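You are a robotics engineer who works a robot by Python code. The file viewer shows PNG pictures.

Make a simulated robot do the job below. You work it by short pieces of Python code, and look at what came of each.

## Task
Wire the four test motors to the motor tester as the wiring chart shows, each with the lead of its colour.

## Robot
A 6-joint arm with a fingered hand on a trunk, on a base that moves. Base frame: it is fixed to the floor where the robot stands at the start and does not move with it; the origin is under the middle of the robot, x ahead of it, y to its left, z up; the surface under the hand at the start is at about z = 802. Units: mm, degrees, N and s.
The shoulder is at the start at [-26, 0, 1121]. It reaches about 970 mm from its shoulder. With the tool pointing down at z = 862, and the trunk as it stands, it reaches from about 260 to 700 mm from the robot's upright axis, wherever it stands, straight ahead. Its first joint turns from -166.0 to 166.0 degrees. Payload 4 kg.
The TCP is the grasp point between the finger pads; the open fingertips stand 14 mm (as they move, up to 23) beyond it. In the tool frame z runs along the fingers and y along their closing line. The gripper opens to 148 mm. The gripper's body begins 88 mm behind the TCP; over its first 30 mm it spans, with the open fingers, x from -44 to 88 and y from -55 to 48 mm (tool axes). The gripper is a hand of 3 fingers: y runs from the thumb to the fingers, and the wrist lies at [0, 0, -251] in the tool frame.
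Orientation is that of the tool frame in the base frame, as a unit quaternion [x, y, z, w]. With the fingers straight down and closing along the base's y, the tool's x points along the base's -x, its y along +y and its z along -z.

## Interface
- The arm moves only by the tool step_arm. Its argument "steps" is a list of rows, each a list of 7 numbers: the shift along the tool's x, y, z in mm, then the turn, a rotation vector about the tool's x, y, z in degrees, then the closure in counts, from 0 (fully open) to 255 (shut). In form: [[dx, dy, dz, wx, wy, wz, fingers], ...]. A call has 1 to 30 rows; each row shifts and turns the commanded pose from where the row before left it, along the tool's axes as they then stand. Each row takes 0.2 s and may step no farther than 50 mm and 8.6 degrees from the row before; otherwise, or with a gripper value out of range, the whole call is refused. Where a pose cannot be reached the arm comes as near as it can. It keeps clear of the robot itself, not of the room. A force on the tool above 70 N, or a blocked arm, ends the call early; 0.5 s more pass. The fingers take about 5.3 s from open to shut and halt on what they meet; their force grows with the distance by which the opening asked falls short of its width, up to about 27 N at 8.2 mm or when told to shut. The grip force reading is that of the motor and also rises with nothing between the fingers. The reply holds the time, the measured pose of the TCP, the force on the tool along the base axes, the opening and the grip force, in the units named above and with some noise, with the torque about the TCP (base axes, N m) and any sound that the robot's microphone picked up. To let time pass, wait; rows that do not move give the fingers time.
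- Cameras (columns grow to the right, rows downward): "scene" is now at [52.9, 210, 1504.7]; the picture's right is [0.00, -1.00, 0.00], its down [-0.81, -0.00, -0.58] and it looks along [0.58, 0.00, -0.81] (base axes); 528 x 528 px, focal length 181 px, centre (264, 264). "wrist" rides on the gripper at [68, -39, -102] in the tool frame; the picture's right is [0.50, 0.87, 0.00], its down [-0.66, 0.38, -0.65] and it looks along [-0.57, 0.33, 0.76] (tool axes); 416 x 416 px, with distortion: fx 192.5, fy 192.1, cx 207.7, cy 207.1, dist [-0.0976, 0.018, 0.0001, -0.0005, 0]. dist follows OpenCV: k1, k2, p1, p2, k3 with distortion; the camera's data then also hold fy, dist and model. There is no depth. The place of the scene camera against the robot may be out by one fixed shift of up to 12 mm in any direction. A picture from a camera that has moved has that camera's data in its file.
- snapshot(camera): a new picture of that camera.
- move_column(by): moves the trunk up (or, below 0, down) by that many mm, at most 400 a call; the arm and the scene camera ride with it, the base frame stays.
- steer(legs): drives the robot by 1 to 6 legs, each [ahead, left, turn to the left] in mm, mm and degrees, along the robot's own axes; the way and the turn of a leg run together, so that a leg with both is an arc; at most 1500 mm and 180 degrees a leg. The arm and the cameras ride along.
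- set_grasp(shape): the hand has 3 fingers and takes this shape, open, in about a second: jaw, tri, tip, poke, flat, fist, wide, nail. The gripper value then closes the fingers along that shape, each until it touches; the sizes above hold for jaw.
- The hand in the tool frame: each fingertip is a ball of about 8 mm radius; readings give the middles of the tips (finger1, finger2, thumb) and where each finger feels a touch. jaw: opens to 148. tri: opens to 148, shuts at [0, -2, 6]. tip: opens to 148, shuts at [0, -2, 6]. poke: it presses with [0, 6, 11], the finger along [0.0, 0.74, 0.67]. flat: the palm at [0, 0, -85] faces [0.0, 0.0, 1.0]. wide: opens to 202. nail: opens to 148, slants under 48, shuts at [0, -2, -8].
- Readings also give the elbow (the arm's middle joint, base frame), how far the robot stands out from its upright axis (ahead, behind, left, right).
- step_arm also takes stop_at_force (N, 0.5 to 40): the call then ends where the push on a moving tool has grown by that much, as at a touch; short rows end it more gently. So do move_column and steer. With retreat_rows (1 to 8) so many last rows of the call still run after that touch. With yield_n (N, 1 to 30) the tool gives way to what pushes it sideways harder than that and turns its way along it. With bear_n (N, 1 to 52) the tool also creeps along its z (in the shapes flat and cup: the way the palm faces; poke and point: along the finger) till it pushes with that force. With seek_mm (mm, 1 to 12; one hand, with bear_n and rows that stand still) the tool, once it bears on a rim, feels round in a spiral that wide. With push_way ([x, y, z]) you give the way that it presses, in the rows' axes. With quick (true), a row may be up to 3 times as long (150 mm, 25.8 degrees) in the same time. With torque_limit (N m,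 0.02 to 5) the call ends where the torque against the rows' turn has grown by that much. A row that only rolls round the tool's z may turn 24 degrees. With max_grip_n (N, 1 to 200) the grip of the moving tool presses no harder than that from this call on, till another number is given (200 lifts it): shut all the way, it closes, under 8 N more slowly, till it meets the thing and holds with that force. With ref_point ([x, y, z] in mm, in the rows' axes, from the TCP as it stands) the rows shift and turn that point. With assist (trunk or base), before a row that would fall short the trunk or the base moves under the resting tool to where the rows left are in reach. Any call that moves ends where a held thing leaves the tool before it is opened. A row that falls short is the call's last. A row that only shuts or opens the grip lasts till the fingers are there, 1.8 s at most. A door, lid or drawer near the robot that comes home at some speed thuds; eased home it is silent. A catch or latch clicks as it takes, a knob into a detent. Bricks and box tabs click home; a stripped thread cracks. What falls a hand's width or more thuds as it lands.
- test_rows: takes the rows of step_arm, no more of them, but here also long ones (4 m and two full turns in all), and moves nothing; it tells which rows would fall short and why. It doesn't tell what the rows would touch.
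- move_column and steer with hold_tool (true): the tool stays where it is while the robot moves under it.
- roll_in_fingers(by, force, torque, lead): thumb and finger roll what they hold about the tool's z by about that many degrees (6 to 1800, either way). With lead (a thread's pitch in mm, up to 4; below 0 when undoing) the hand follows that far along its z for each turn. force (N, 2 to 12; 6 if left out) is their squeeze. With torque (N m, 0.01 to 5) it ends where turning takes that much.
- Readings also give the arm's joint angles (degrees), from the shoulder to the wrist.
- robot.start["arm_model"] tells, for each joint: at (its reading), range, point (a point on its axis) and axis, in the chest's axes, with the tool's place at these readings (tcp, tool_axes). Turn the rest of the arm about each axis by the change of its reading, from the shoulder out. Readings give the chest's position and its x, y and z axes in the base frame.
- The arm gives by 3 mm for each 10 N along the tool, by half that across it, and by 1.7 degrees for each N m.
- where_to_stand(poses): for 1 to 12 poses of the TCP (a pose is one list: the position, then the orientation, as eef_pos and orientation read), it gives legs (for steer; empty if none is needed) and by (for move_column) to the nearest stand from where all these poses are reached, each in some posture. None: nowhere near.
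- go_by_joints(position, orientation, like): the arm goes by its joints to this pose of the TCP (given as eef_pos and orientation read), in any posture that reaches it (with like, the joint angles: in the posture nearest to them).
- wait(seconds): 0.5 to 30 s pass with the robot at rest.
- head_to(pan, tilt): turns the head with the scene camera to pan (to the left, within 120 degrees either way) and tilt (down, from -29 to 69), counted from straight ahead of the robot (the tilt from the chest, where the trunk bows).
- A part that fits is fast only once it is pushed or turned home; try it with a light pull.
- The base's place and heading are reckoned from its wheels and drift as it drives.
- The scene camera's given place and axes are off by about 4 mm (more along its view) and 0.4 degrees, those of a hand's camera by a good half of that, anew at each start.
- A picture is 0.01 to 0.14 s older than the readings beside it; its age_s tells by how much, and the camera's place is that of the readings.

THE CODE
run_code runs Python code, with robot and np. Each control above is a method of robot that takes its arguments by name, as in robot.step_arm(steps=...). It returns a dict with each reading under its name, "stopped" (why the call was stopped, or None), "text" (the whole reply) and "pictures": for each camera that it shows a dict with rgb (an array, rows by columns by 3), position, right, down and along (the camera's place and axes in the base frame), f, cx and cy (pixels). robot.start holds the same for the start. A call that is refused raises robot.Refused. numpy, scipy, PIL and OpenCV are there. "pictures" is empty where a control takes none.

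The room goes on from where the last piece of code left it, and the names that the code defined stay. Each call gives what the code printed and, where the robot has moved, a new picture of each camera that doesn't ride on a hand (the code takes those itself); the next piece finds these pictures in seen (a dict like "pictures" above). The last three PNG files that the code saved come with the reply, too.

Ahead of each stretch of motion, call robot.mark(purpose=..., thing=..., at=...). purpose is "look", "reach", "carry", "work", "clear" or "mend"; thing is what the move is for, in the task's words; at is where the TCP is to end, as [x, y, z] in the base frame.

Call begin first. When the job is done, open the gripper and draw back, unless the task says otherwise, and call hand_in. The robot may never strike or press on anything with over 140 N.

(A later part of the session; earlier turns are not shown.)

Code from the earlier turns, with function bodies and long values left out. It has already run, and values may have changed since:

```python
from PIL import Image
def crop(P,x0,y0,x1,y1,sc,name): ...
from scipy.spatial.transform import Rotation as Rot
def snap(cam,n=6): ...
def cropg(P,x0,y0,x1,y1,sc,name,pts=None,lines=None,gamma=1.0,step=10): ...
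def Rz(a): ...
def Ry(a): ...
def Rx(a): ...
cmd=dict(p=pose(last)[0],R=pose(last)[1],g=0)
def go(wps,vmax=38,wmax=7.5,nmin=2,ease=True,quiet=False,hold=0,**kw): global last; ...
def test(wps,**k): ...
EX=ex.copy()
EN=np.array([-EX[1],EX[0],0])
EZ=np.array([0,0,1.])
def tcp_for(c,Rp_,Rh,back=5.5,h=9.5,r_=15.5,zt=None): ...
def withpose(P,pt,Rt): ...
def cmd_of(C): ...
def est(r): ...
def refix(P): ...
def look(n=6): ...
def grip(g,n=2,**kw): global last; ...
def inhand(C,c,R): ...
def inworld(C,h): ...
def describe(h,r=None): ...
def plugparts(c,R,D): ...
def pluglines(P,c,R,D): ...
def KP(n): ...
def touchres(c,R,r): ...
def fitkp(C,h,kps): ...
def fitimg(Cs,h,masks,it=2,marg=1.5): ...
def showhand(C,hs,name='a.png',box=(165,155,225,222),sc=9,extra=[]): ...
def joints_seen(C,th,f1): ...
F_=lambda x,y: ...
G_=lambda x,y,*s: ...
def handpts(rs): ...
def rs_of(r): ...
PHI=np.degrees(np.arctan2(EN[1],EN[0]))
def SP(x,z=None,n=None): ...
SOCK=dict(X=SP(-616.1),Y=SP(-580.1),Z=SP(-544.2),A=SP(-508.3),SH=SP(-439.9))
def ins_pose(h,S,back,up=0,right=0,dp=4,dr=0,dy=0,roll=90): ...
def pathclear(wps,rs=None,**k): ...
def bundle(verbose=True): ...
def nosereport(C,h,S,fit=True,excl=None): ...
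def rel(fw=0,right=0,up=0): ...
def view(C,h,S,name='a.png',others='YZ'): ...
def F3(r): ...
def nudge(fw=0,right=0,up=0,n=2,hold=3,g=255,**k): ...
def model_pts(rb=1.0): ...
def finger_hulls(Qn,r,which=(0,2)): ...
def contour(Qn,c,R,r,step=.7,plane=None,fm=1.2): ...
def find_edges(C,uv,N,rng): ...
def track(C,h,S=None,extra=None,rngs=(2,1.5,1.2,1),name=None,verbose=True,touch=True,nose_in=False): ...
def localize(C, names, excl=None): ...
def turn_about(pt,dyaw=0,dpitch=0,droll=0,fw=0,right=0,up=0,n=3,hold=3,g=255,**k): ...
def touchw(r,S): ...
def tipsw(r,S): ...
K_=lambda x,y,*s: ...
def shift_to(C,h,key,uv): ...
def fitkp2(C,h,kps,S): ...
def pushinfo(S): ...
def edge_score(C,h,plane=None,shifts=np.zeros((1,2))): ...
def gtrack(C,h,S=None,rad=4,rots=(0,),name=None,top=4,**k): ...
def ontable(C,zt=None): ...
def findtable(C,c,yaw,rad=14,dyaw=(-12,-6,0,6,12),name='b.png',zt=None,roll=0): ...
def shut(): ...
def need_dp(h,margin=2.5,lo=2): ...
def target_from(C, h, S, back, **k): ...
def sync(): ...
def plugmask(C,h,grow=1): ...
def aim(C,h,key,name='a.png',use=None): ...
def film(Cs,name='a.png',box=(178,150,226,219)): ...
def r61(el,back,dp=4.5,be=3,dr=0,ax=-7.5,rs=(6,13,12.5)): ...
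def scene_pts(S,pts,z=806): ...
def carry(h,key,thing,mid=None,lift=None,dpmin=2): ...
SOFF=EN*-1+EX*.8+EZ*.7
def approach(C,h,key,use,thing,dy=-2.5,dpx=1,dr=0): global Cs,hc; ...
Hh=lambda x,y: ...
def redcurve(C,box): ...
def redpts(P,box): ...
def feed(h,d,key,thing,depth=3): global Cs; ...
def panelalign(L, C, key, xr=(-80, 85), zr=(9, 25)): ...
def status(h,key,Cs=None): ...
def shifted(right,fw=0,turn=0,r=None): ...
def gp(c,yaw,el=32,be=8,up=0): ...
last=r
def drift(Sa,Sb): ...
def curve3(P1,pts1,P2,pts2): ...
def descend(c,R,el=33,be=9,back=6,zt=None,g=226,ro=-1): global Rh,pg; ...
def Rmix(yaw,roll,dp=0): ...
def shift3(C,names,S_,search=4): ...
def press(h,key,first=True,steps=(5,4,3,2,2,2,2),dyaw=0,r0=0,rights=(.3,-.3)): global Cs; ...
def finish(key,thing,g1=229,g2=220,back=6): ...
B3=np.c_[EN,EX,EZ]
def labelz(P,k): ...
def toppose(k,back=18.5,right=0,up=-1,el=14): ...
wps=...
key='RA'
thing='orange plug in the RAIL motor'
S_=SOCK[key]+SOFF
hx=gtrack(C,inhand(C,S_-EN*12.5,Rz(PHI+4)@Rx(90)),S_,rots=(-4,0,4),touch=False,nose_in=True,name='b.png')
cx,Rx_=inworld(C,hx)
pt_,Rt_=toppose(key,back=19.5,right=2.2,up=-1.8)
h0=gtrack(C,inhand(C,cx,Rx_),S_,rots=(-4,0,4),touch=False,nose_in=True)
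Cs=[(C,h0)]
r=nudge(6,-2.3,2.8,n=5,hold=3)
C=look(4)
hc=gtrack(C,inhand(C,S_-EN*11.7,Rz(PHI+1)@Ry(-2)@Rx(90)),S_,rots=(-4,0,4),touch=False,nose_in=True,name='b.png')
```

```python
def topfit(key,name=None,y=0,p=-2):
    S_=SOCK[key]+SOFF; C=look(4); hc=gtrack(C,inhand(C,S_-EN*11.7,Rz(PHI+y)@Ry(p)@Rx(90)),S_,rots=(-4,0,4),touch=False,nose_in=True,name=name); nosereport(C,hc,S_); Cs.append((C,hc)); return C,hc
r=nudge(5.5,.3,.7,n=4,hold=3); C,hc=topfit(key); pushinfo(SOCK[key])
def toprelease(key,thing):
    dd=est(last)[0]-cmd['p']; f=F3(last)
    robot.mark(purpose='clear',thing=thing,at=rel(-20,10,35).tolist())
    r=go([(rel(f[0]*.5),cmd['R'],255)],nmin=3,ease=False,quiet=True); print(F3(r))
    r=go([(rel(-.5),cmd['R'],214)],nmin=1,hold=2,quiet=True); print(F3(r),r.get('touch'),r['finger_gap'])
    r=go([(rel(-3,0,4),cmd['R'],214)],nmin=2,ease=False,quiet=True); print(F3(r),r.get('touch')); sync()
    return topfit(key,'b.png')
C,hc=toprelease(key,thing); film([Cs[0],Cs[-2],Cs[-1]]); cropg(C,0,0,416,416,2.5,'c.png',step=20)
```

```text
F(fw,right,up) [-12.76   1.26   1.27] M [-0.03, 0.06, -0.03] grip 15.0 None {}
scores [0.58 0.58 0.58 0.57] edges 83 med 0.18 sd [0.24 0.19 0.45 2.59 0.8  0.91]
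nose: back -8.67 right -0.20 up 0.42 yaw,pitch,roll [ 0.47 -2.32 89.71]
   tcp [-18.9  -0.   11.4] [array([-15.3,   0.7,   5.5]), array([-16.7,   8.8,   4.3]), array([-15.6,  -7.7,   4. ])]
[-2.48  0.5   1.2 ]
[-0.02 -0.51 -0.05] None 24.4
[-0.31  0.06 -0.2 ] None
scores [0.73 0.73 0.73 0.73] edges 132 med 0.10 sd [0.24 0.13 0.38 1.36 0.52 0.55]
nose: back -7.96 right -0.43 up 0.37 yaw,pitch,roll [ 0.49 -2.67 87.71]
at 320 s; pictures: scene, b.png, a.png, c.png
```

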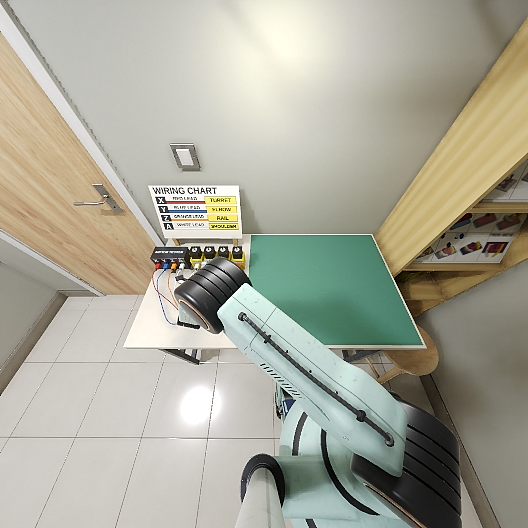

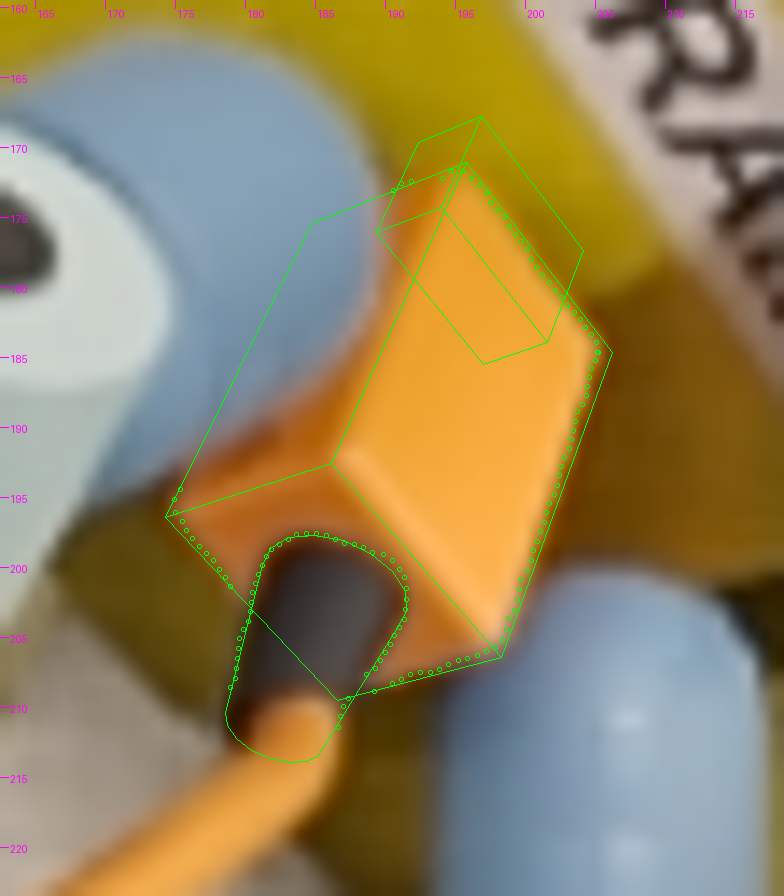

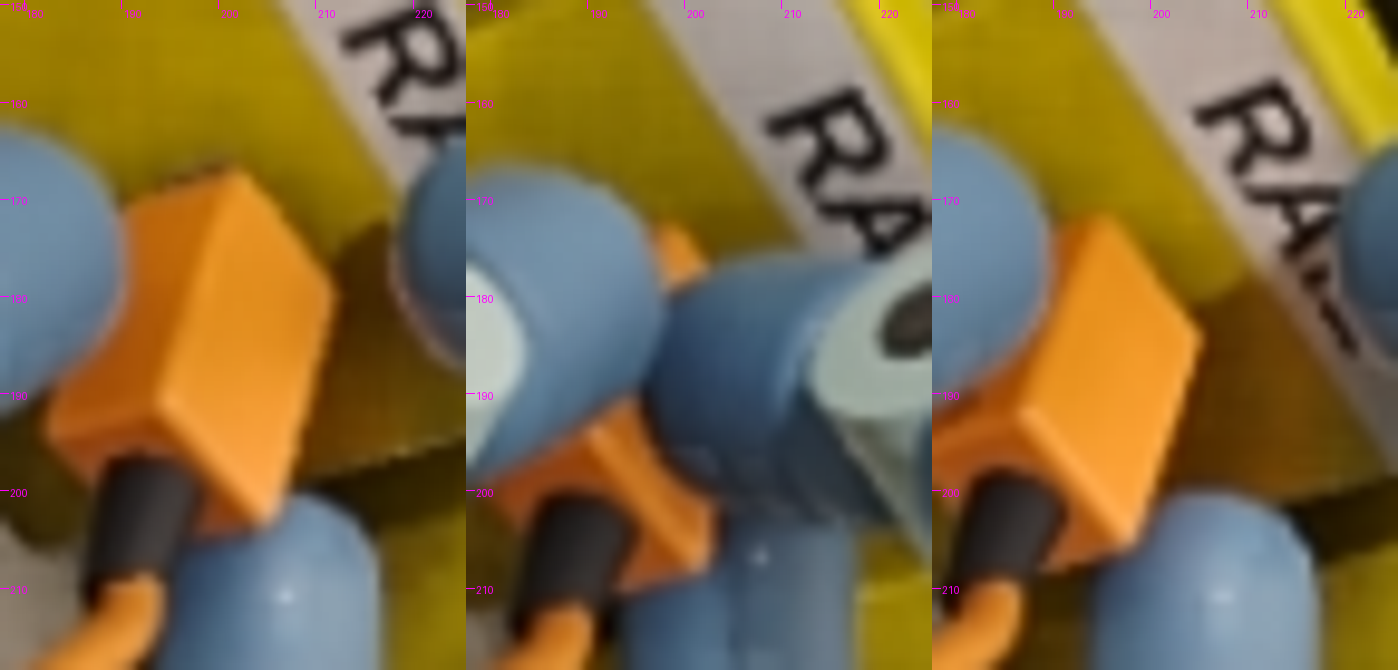

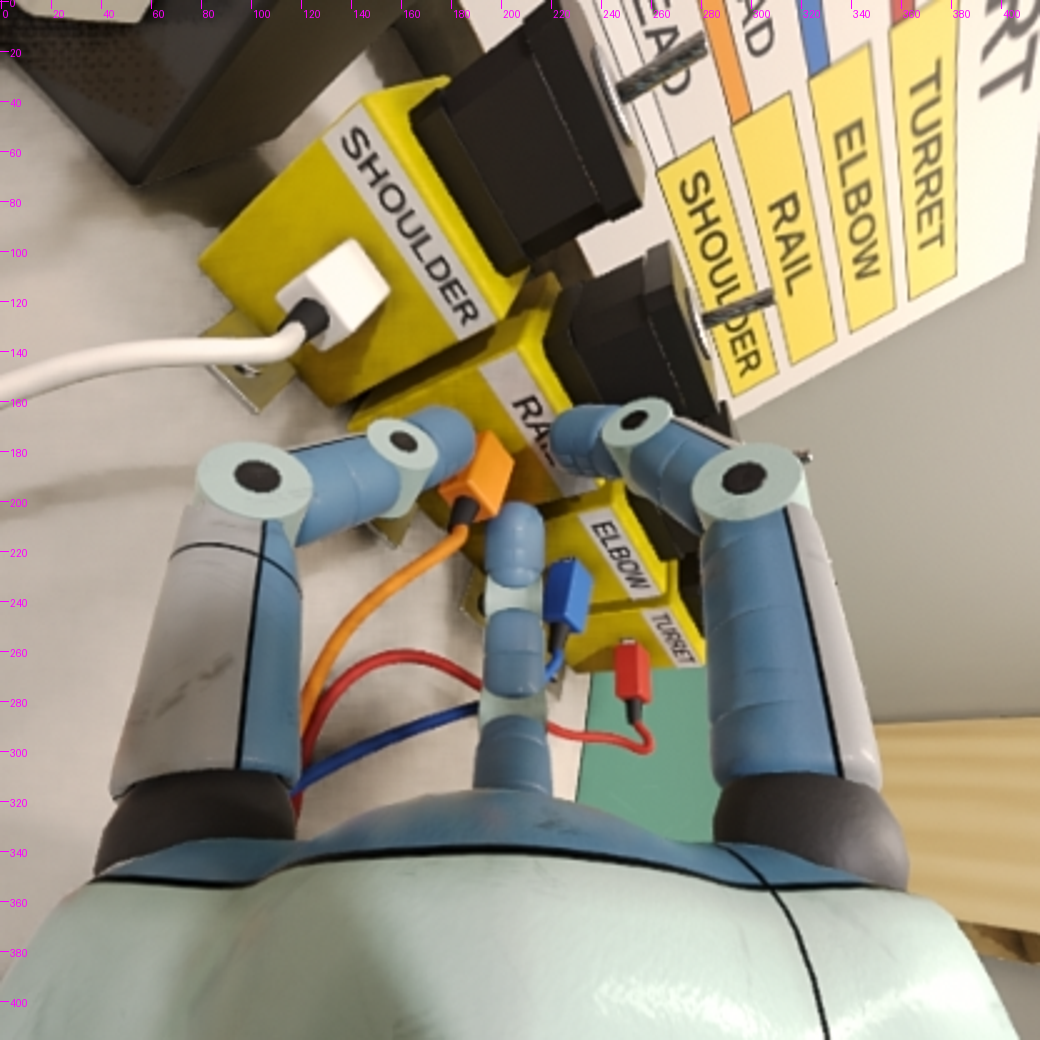

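```python
def tophop(key,thing,y0):
    global Cs
    pt_,Rt_=toppose(key,back=19.5,right=2.2,up=-1.8); p0=cmd['p']; Cs=[]
    go([(p0-EN*5+EZ*14,cmd['R'],214)],vmax=8,ease=False,quiet=True)
    robot.mark(purpose='mend',thing=thing,at=pt_.tolist())
    r=go([(pt_-EN*13+EZ*38-EX*48,Rt_,214),(pt_-EN*13+EZ*38-EX*12,Rt_,214),(pt_-EN*7+EZ*24,Rt_,214),(pt_-EN*3+EZ*12,Rt_,214)],vmax=10,hold=1,quiet=True); print(F3(r),r.get('touch')); sync()
    C,hx=topfit(key,y=y0,p=-3); cx,Rx_=inworld(C,hx); e=(cx-Rx_[:,0]*6-SOCK[key])@B3; print(e.round(1))
    if not(-22<e[0]<-17 and 0<e[1]<5 and -4<e[2]<3): return None
    pt_,Rt_=toppose(key,back=-e[0],right=e[1]-.2,up=e[2]-.8)
    r=go([(pt_-EN*1+EZ*6,Rt_,214),(pt_,Rt_,216)],vmax=4,quiet=True,hold=1); print(F3(r),r['moment'],r.get('touch'),tipsw(r,SOCK[key]))
    C,hx=topfit(key,y=y0,p=-3); describe(hx); cx,Rx_=inworld(C,hx); e=(cx-Rx_[:,0]*6-SOCK[key]-SOFF)@B3; print('off axis',e.round(1))
    if np.linalg.norm(F3(r))>4: return None
    r=grip(255,3,max_grip_n=15); print(F3(r)); C,hx=topfit(key,'b.png',y=y0,p=-5); describe(hx); pushinfo(SOCK[key]); return e
key='EL'; thing='blue plug in the ELBOW motor'
e=tophop(key,thing,5); film(Cs); cropg(Cs[-1][0],0,0,416,416,2.5,'c.png',step=20)
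```

```text
[-0.13 -0.62 -0.3 ] None
scores [0.44 0.44 0.44 0.43] edges 99 med 0.12 sd [0.28 0.14 0.45 1.76 0.71 0.66]
nose: back -6.25 right -0.13 up 0.44 yaw,pitch,roll [ 2.   -2.7  90.73]
[-20.2   1.6  -0.1]
[ 0.27  0.24 -0.6 ] [-0.02, 0.03, -0.02] None [array([-13.9,   1.7,  26.2]), array([-21.,  17.,  -2.]), array([-20.6, -15.9,  -1.2])]
scores [0.4  0.39 0.36 0.36] edges 120 med 0.21 sd [0.25 0.15 0.43 1.42 0.6  0.65]
nose: back -7.77 right -0.17 up 0.61 yaw,pitch,roll [ 0.41 -3.87 87.41]
tips in plug frame [array([ 0.58, 26.2 ,  2.07]), array([-8.52, -2.15, 16.12]), array([ -7.87,   0.13, -16.74])]
touch in plug frame []
el 0.3 beta 17.7 pinch line [ 0.01  0.05 -1.  ]
off axis [-17.7   0.   -1.1]
{'stopped': None, 'time_s': 326.1, 'eef_pos': [640.4, 404.3, 851.9], 'force': [2.0, 0.3, 1.1], 'moment': [0.02, -0.04, 0.02], 'finger_gap': 10.8, 'finger_force': 15.2, 'fingertips': [[1.9, 1.5, 4.7], [-12.7, 7.9, 5.5], [0.5, -14.5, 5.3]]}
{'mean force': [0.74, 0.15, 0.52], 'touch': [[-3.3, -2.9, 6.8], [-10.5, 3.9, 5.7], [-2.2, -9.3, 4.8]]}
[ 0.75 -0.06  0.52]
scores [0.29 0.29 0.29 0.29] edges 73 med 0.20 sd [0.28 0.21 0.53 2.62 0.86 0.88]
nose: back -6.85 right -0.09 up 0.24 yaw,pitch,roll [-0.17 -2.21 97.2 ]
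tips in plug frame [array([-3.84, 11.01,  0.01]), array([-5.73,  3.38, 13.9 ]), array([ -5.88,   0.44, -11.93])]
touch in plug frame [array([-3.72,  3.89, -0.32]), array([-5.57,  2.67,  9.39]), array([-6.28,  1.56, -6.17])]
el -2.0 beta 16.3 pinch line [-0.   -0.12 -0.99]
   tcp [-23.    1.7   9.8] [array([-17.5,   0.8,   3.9]), array([-19.3,  10.3,   1.4]), array([-20. ,  -5.3,   2.3])]
at 326 s; pictures: scene, b.png, a.png, c.png
```

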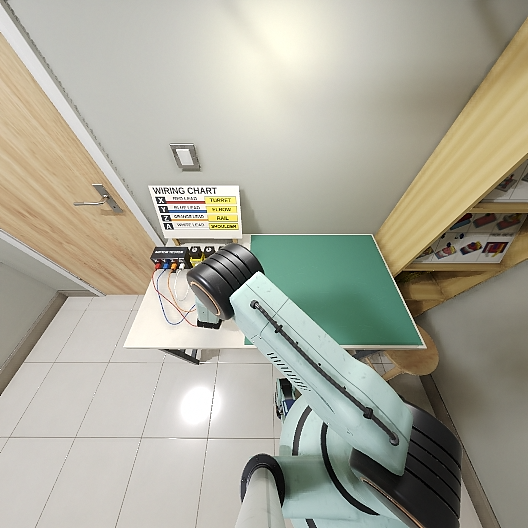

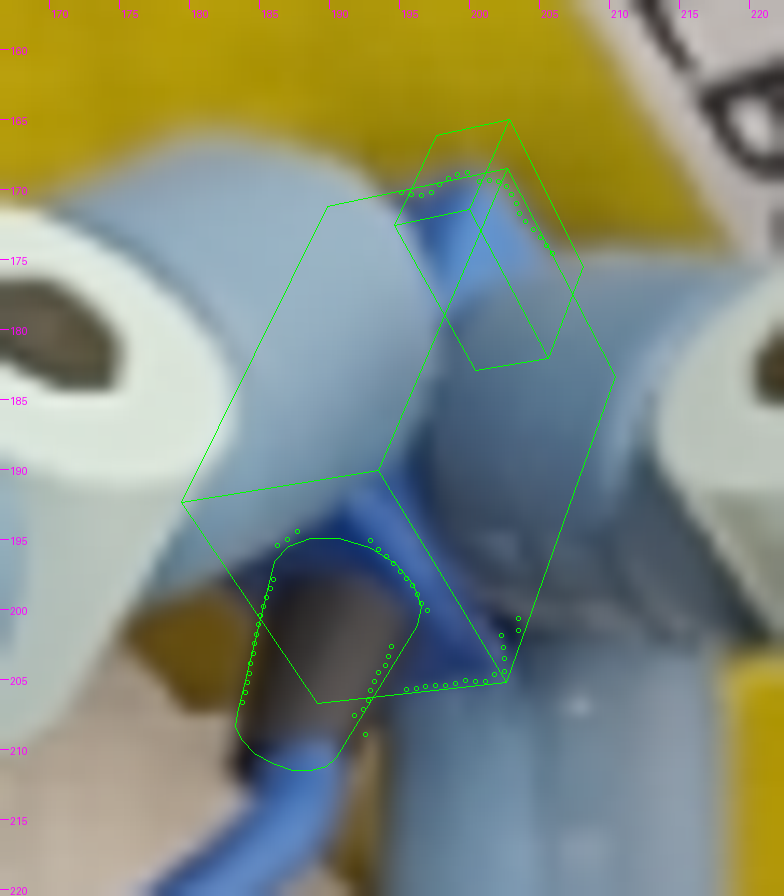

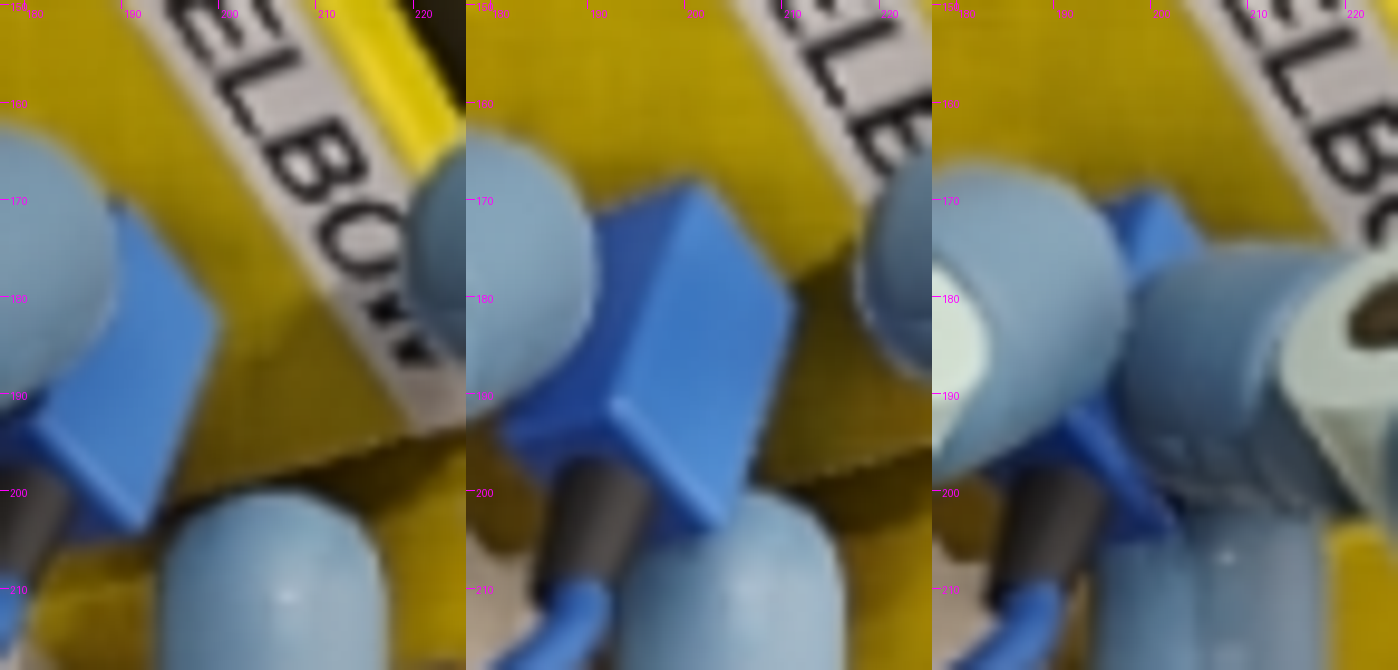

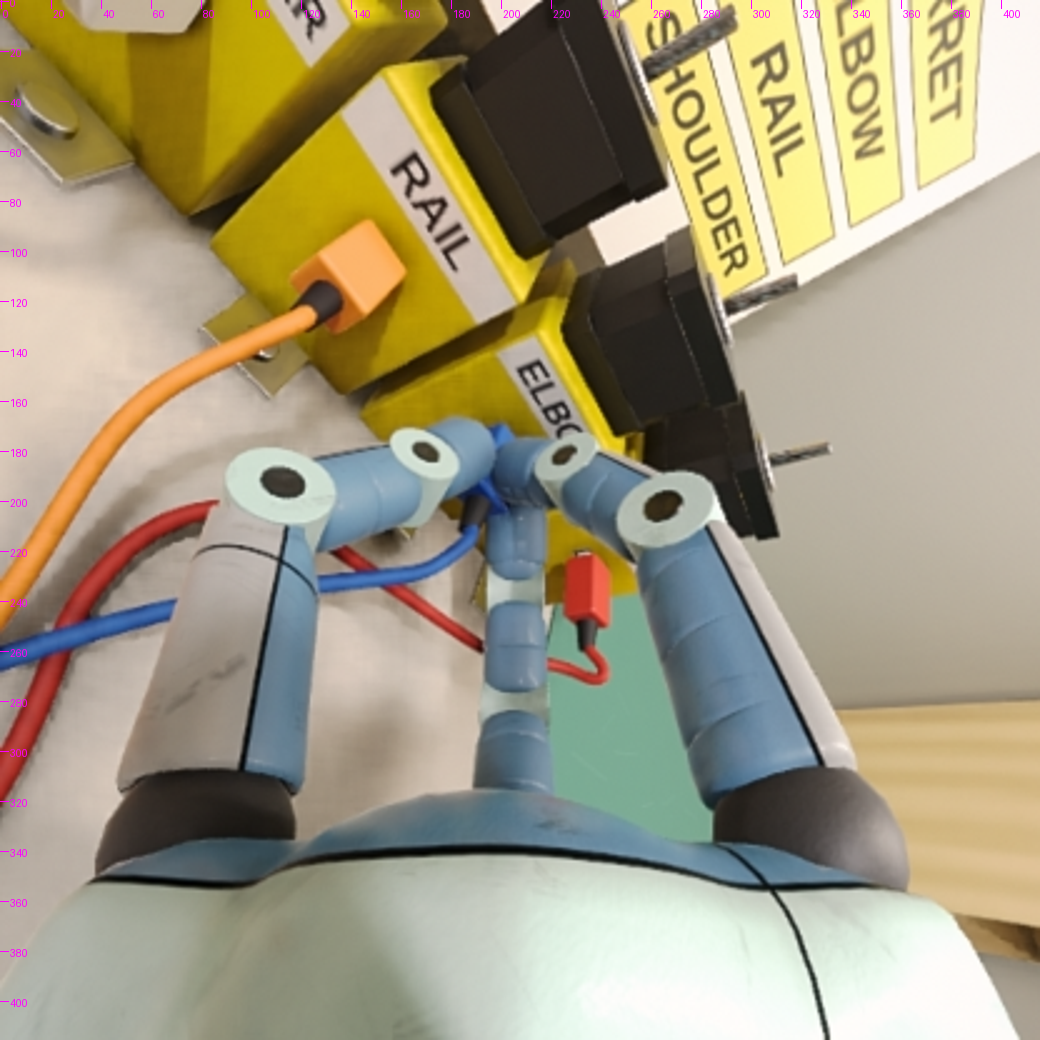

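```python
r=nudge(10.5,-1.2,1.8,n=8,hold=3); C,hc=topfit(key); pushinfo(SOCK[key])
C,hc=toprelease(key,thing); film([Cs[1],Cs[-2],Cs[-1]]); Cel=C; okEL=Rot.from_matrix(Rz(-PHI)@inworld(C,hc)[1]).as_euler('ZYX',degrees=True)
Image.open('a.png').save('e.png')
if abs(okEL[0])<4.5 and abs(okEL[1])<5:
    key='TU'; thing='red plug in the TURRET motor'
    e=tophop(key,thing,8); film(Cs); cropg(Cs[-1][0],0,0,416,416,2.5,'c.png',step=20); Image.open('e.png').save('b.png')
```

```text
F(fw,right,up) [-13.09   1.14   3.48] M [-0.01, 0.1, 0.01] grip 14.8 None {}
scores [0.29 0.29 0.29 0.25] edges 80 med 0.23 sd [0.34 0.24 0.6  3.07 1.23 1.82]
nose: back -8.04 right -0.45 up 1.25 yaw,pitch,roll [ 1.97 -8.88 85.66]
   tcp [-21.   -0.   10.4] [array([-17.8,   0.8,   4.3]), array([-19.3,   7.5,   3.2]), array([-18.6,  -7.9,   2.6])]
[-0.72  0.11  3.1 ]
[ 0.41 -0.06  0.1 ] None 23.1
[-0.15 -0.42 -0.1 ] None
scores [0.49 0.49 0.48 0.45] edges 127 med 0.19 sd [0.26 0.14 0.42 1.81 0.66 0.93]
nose: back -7.58 right -0.46 up 0.74 yaw,pitch,roll [ 0.98 -6.37 85.52]
at 331 s; pictures: scene, b.png, a.png, e.png
```

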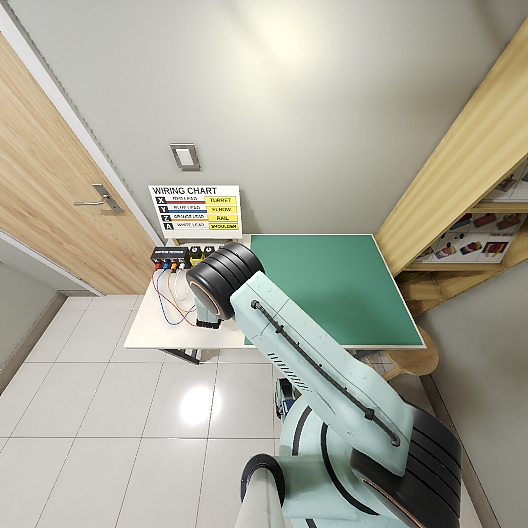

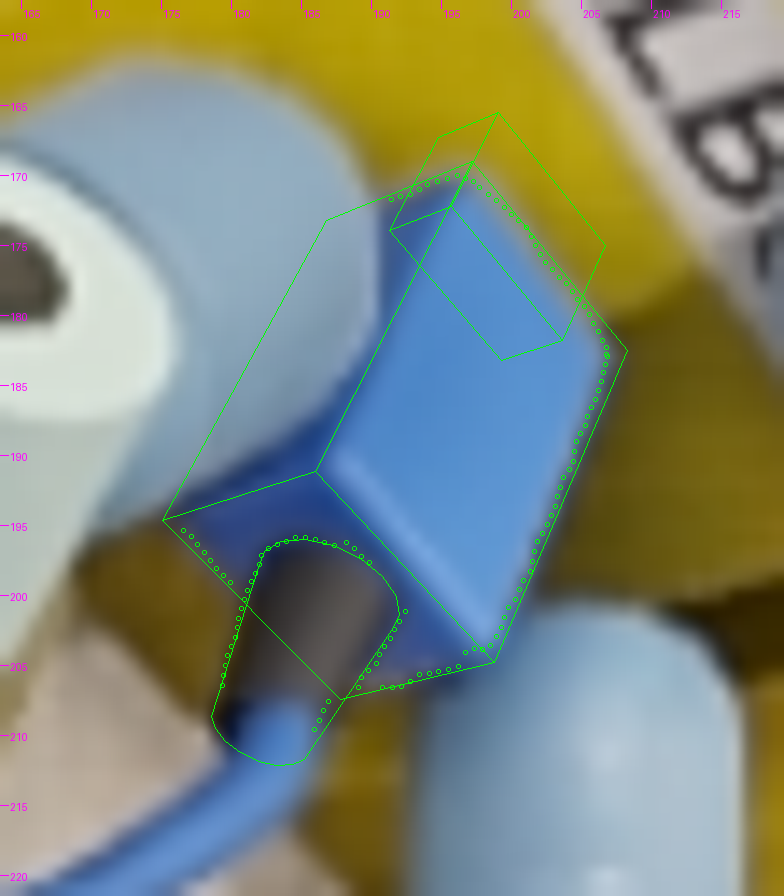

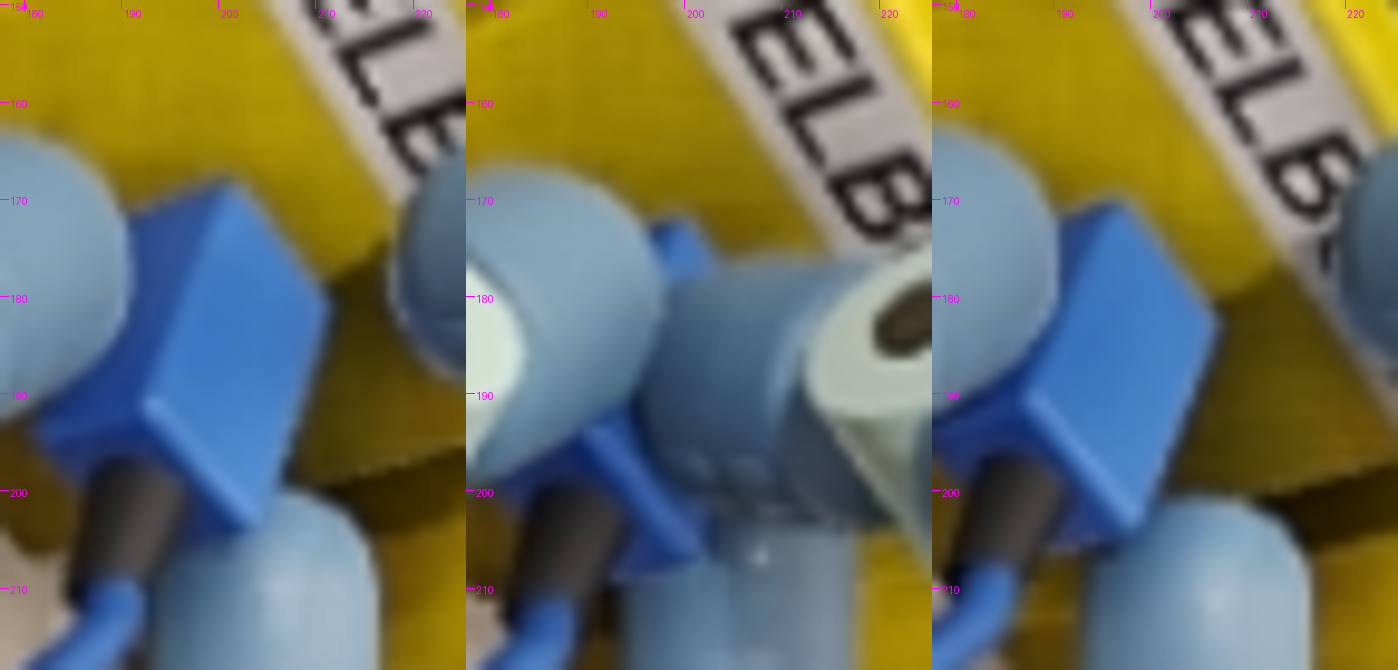

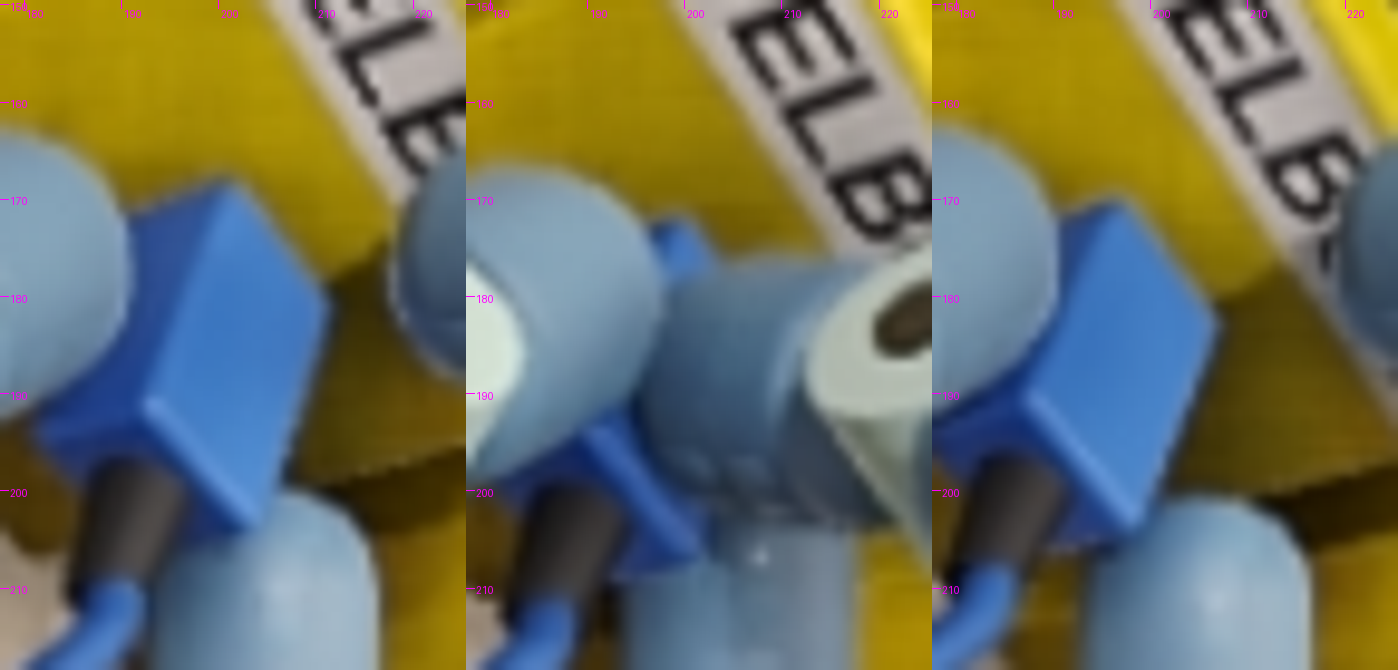

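```python
key='TU'; thing='red plug in the TURRET motor'
e=tophop(key,thing,8); film(Cs); cropg(Cs[-1][0],0,0,416,416,2.5,'c.png',step=20)
```

```text
[-1.08  0.57 -1.  ] None
scores [0.44 0.44 0.44 0.44] edges 117 med 0.20 sd [0.27 0.14 0.46 2.43 0.78 0.84]
nose: back -5.48 right -0.87 up 0.18 yaw,pitch,roll [ 8.57 -0.8  88.74]
[-20.7   3.7   0.5]
[ 0.29  0.14 -0.2 ] [0.01, 0.02, -0.01] None [array([-14.3,   3.1,  27.5]), array([-21.5,  20.4,  -1.5]), array([-21.7, -13.7,  -1.3])]
scores [0.39 0.39 0.39 0.39] edges 139 med 0.20 sd [0.25 0.15 0.47 2.09 0.63 0.77]
nose: back -5.35 right -0.58 up 0.45 yaw,pitch,roll [ 7.47 -0.42 84.85]
tips in plug frame [array([ 0.82, 26.38,  2.82]), array([-8.77, -3.89, 16.31]), array([ -4.53,  -0.72, -17.28])]
touch in plug frame []
el -5.9 beta 14.9 pinch line [ 0.13  0.09 -0.99]
off axis [-19.9   2.7   0.3]
{'stopped': None, 'time_s': 337.6, 'eef_pos': [648.2, 342.2, 851.0], 'force': [2.5, 1.0, 0.8], 'moment': [0.0, 0.02, 0.04], 'finger_gap': 11.8, 'finger_force': 14.9, 'fingertips': [[2.4, 1.9, 3.3], [-12.6, 9.2, 4.6], [0.3, -12.8, 4.6]]}
{'mean force': [0.55, 0.87, -0.07], 'touch': [[-1.9, -1.1, 4.9], [-9.8, 4.1, 3.8], [-2.1, -9.5, 5.8]]}
[ 0.65 -0.8  -0.07]
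scores [0.38 0.38 0.37 0.37] edges 76 med 0.20 sd [0.27 0.17 0.46 3.35 1.02 0.91]
nose: back -6.77 right -1.42 up 0.35 yaw,pitch,roll [10.68 -3.08 89.06]
tips in plug frame [array([-5.81, 11.81, -0.75]), array([-9.81,  2.39, 12.5 ]), array([ -5.06,   2.74, -12.56])]
touch in plug frame [array([-5.72,  6.35, -1.23]), array([-9.52,  2.55,  6.63]), array([-4.8 ,  1.95, -8.39])]
el -10.0 beta 17.3 pinch line [ 0.18  0.01 -0.98]
   tcp [-23.8   2.8   9.3] [array([-19.6,   2.8,   6. ]), array([-21.6,  11.3,   2.1]), array([-19.7,  -4.4,   1.6])]
at 338 s; pictures: scene, b.png, a.png, c.png
```

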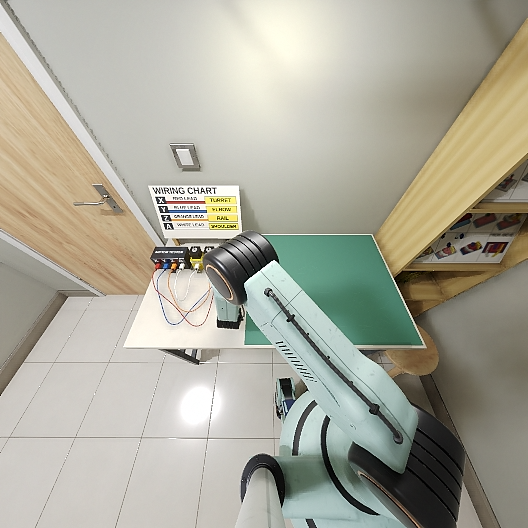

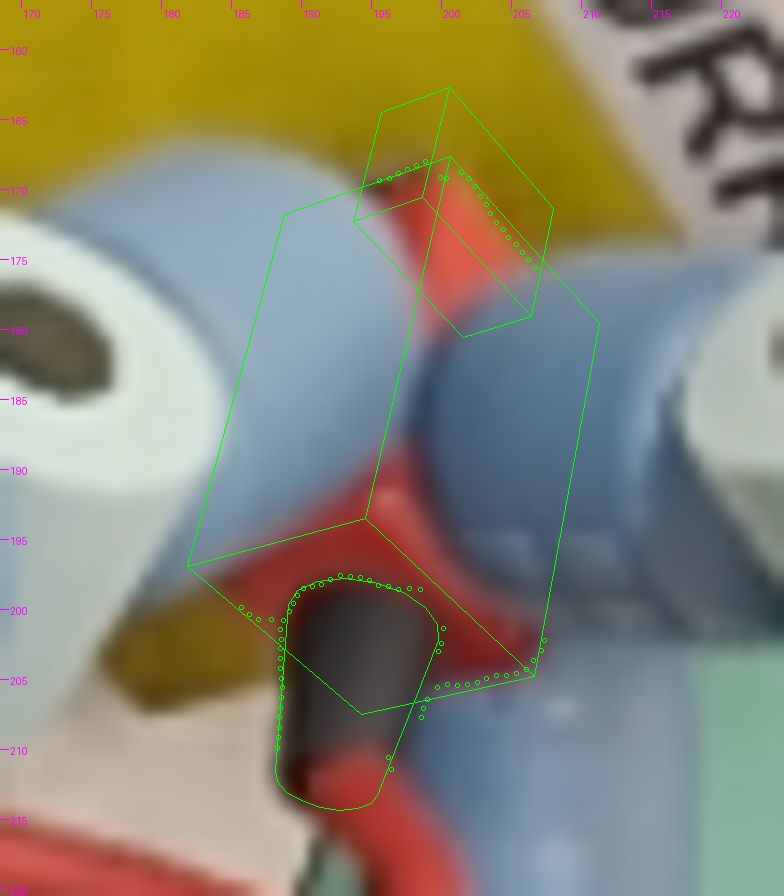

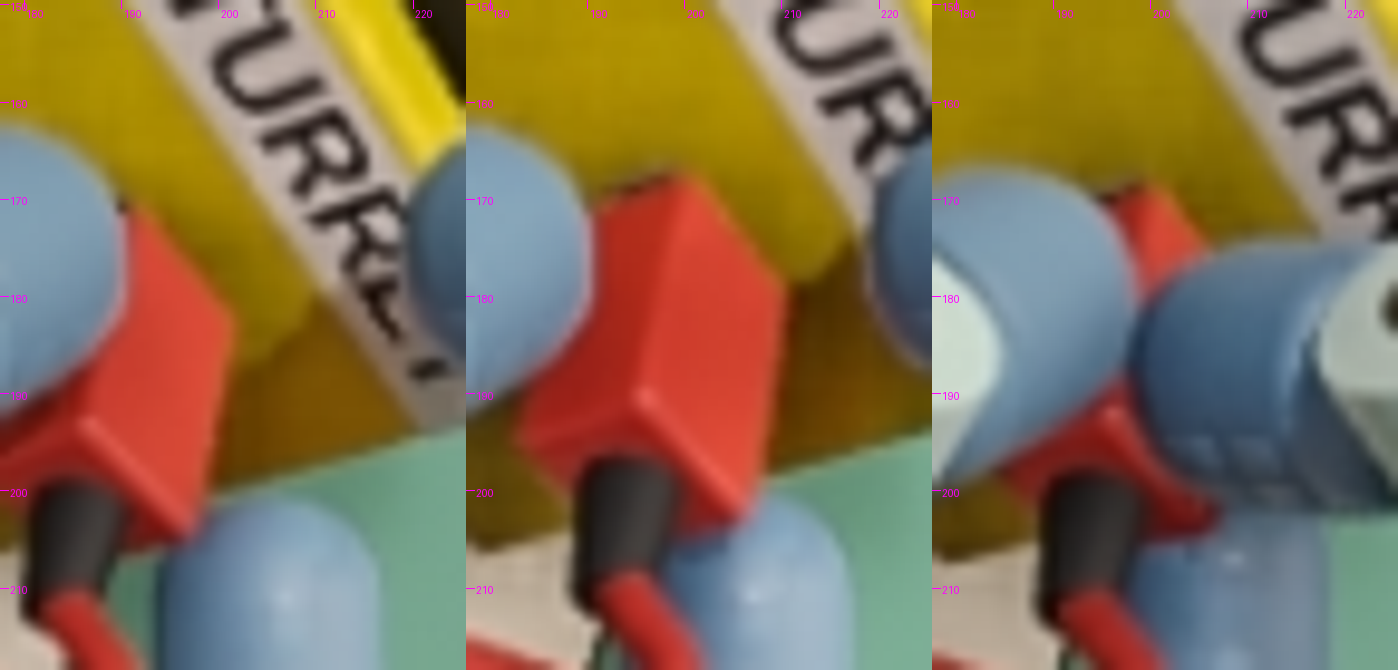

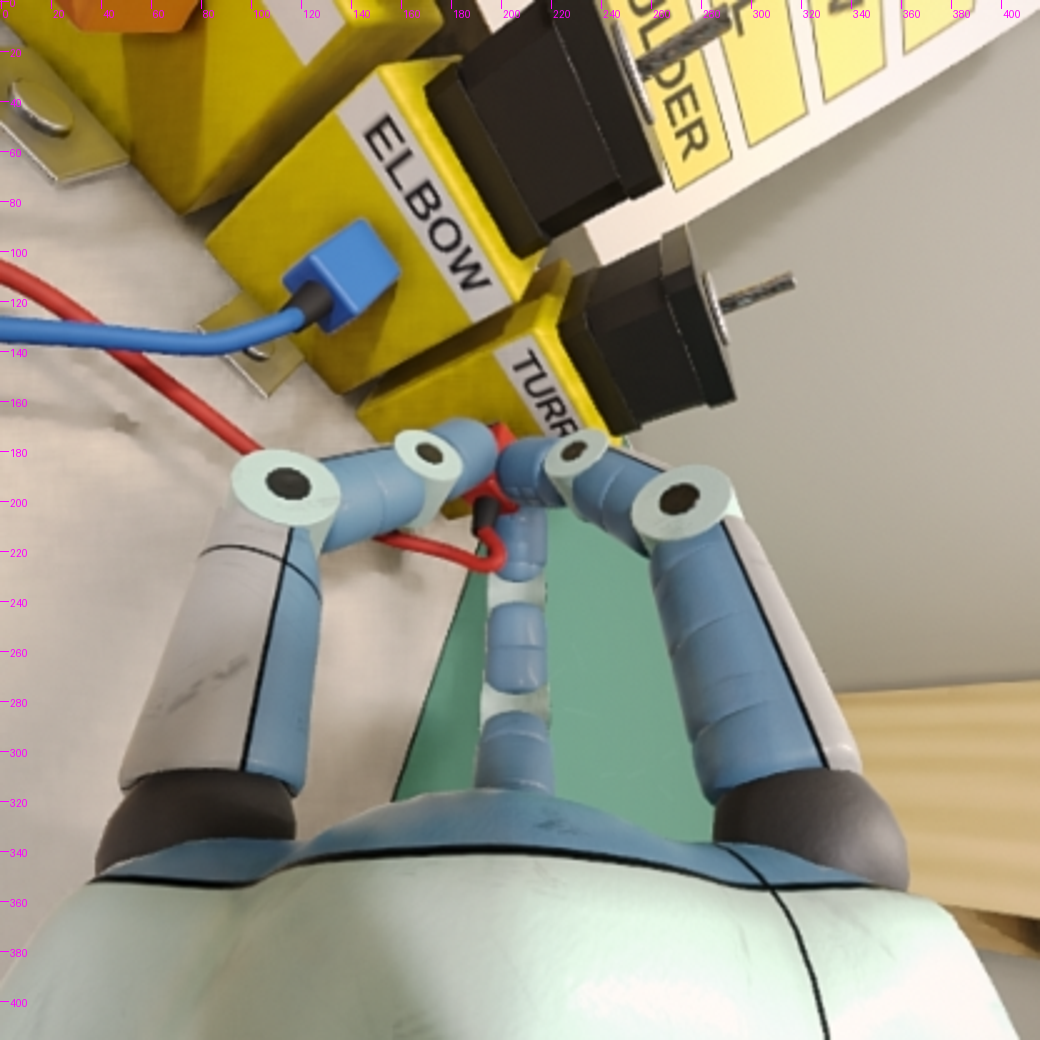

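```python
r=nudge(11,-3.2,2,n=8,hold=3); C,hc=topfit(key,'b.png'); describe(hc); pushinfo(SOCK[key]); film(Cs[-3:])
```

```text
F(fw,right,up) [-12.99   0.51  -0.66] M [-0.04, 0.1, -0.02] grip 14.9 None {}
scores [0.36 0.36 0.36 0.35] edges 75 med 0.20 sd [0.26 0.21 0.5  2.99 0.97 0.99]
nose: back -9.69 right -0.20 up -0.06 yaw,pitch,roll [ 1.05  1.05 89.05]
tips in plug frame [array([-6.83, 12.39, -1.12]), array([-7.33,  2.19, 11.97]), array([ -5.9 ,   3.68, -13.19])]
touch in plug frame [array([-5.8 ,  7.95, -1.46]), array([-7.74,  3.21,  6.33]), array([-6.04,  3.4 , -8.35])]
el -0.8 beta 13.1 pinch line [ 0.02  0.02 -1.  ]
   tcp [-19.8  -1.   11.6] [array([-16.5,  -0.5,   9. ]), array([-18.4,   7.4,   4.4]), array([-16.9,  -7.3,   4.4])]
at 340 s; pictures: scene, b.png, a.png
```

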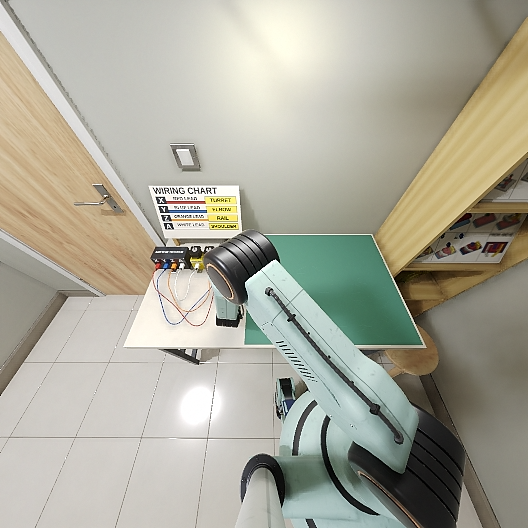

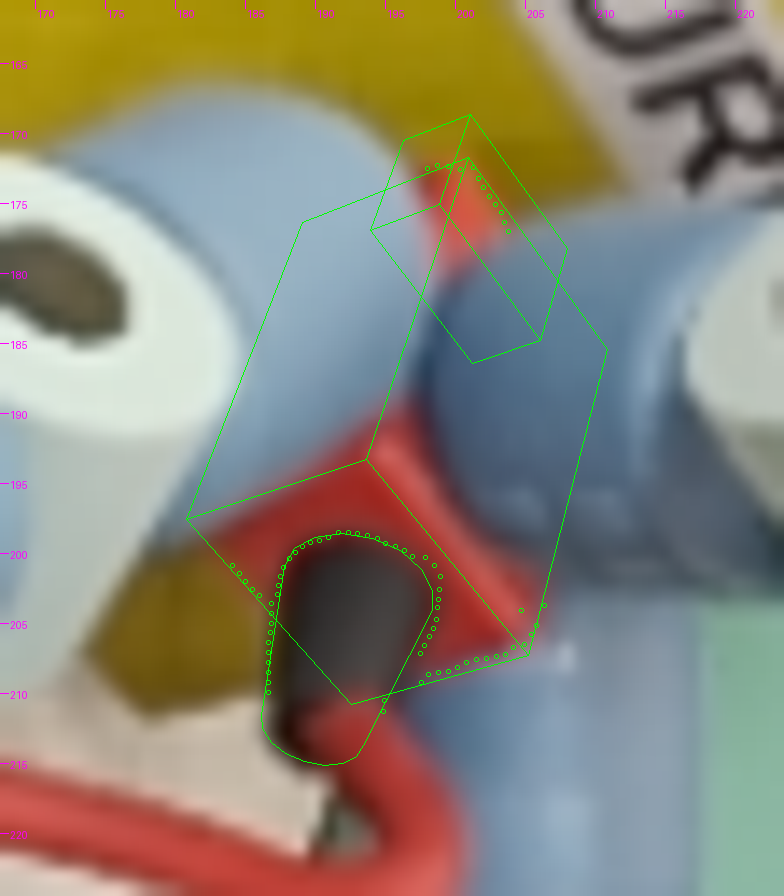

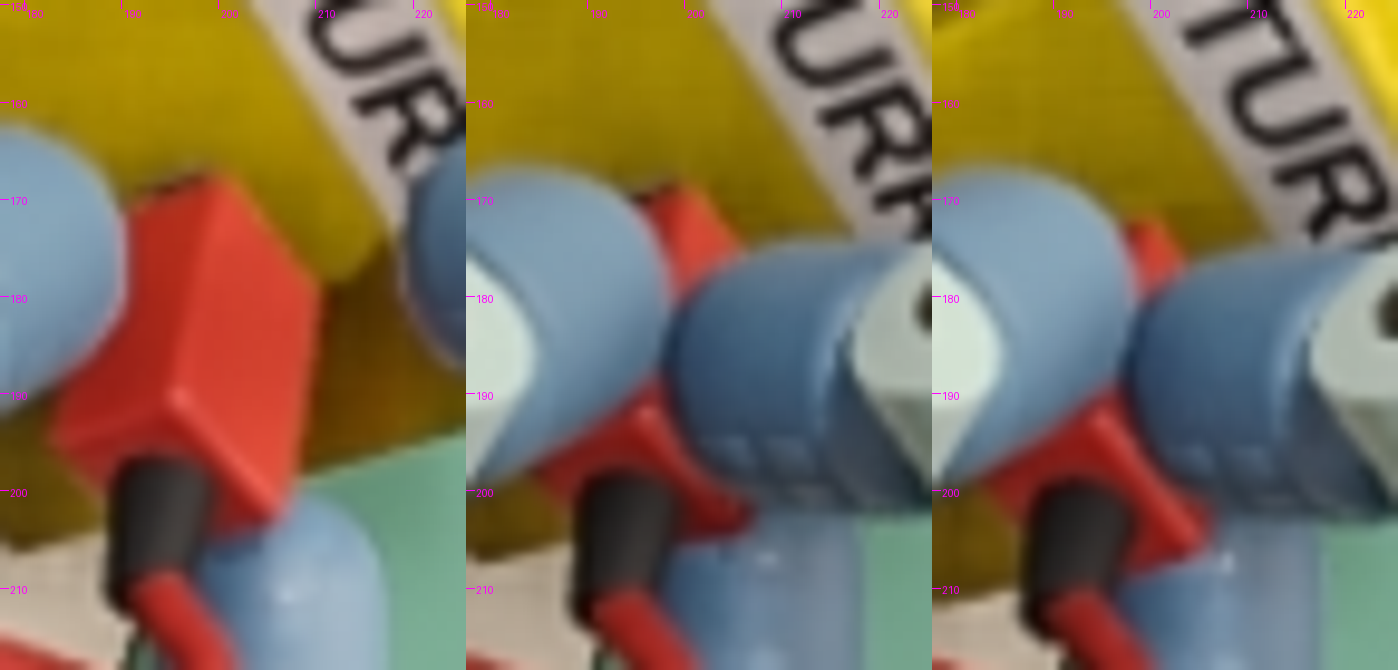

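```python
C,hc=toprelease(key,thing); film([Cs[1],Cs[-2],Cs[-1]])
p0=cmd['p']; R0=cmd['R']; pe=np.array([560,130,960.])
wps=[(p0-EN*5+EZ*14,R0,214),(p0-EN*22+EZ*55+EX*6,R0,210),(p0*.4+pe*.6+EZ*30,Rz(25)@R0,190),(pe,Rz(50)@R0,170)]
robot.mark(purpose='clear',thing='the wired motors and tester',at=pe.tolist())
pathclear(wps,vmax=20); rr=test(wps,vmax=20)
go(wps[:1],vmax=8,ease=False,quiet=True); r=go(wps[1:],vmax=22,hold=2); print(r.get('heard'))
S=snap('scene',16); C=look(10); crop(S,135,180,265,335,7,'c.png'); cropg(C,0,0,416,416,2.5,'w.png',step=20)
```

```text
[-3.06  1.13  0.1 ]
[-0.31 -0.25 -0.07] None 23.9
[0.63 0.58 0.  ] None
scores [0.42 0.42 0.42 0.42] edges 136 med 0.20 sd [0.25 0.14 0.45 1.96 0.61 0.77]
nose: back -9.66 right -0.02 up 0.53 yaw,pitch,roll [ 1.29 -0.09 85.68]
table [ 34.  42.  59.  80.  93. 101. 108. 114. 119. 123. 126. 129. 132. 134. 135. 136.]
boxes [  7.  13.  19.  27.  35.  44.  53.  66.  82. 100. 120. 140. 162. 183. 199. 208.]
15 would fall short: row 10, 11, 12, 13, 14, 15 (row 10: joint 3 at its end (1 is at the shoulder); short by 4.0 mm and 1.0 degrees; another posture of the arm reaches the last pose; with assist the robot looks for a place from which the rows are in reach)
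fingertips at the last pose, as now bent (base frame): [[564.0, 139.0, 977.0], [575.0, 125.0, 948.0], [547.0, 143.0, 949.0]]
{'stopped': None, 'time_s': 346.1, 'eef_pos': [593.4, 213.9, 948.8], 'force': [0.2, -0.6, 0.7], 'moment': [-0.02, 0.03, 0.03], 'finger_gap': 40.1, 'finger_force': 0.1, 'fingertips': [[24.1, 13.7, 5.9], [-22.8, 13.8, 5.9], [0.1, -28.4, 5.5]]}
{'out of reach, approached as far as the arm can': 'row 9 (row 9: joint 3 at its end (1 is at the shoulder); short by 16.0 mm and 4.0 degrees)'}
err [ 33.4  83.9 -11.2] [ -0.37   0.16 -24.11]
None
at 346 s; pictures: scene, a.png, c.png, w.png
```

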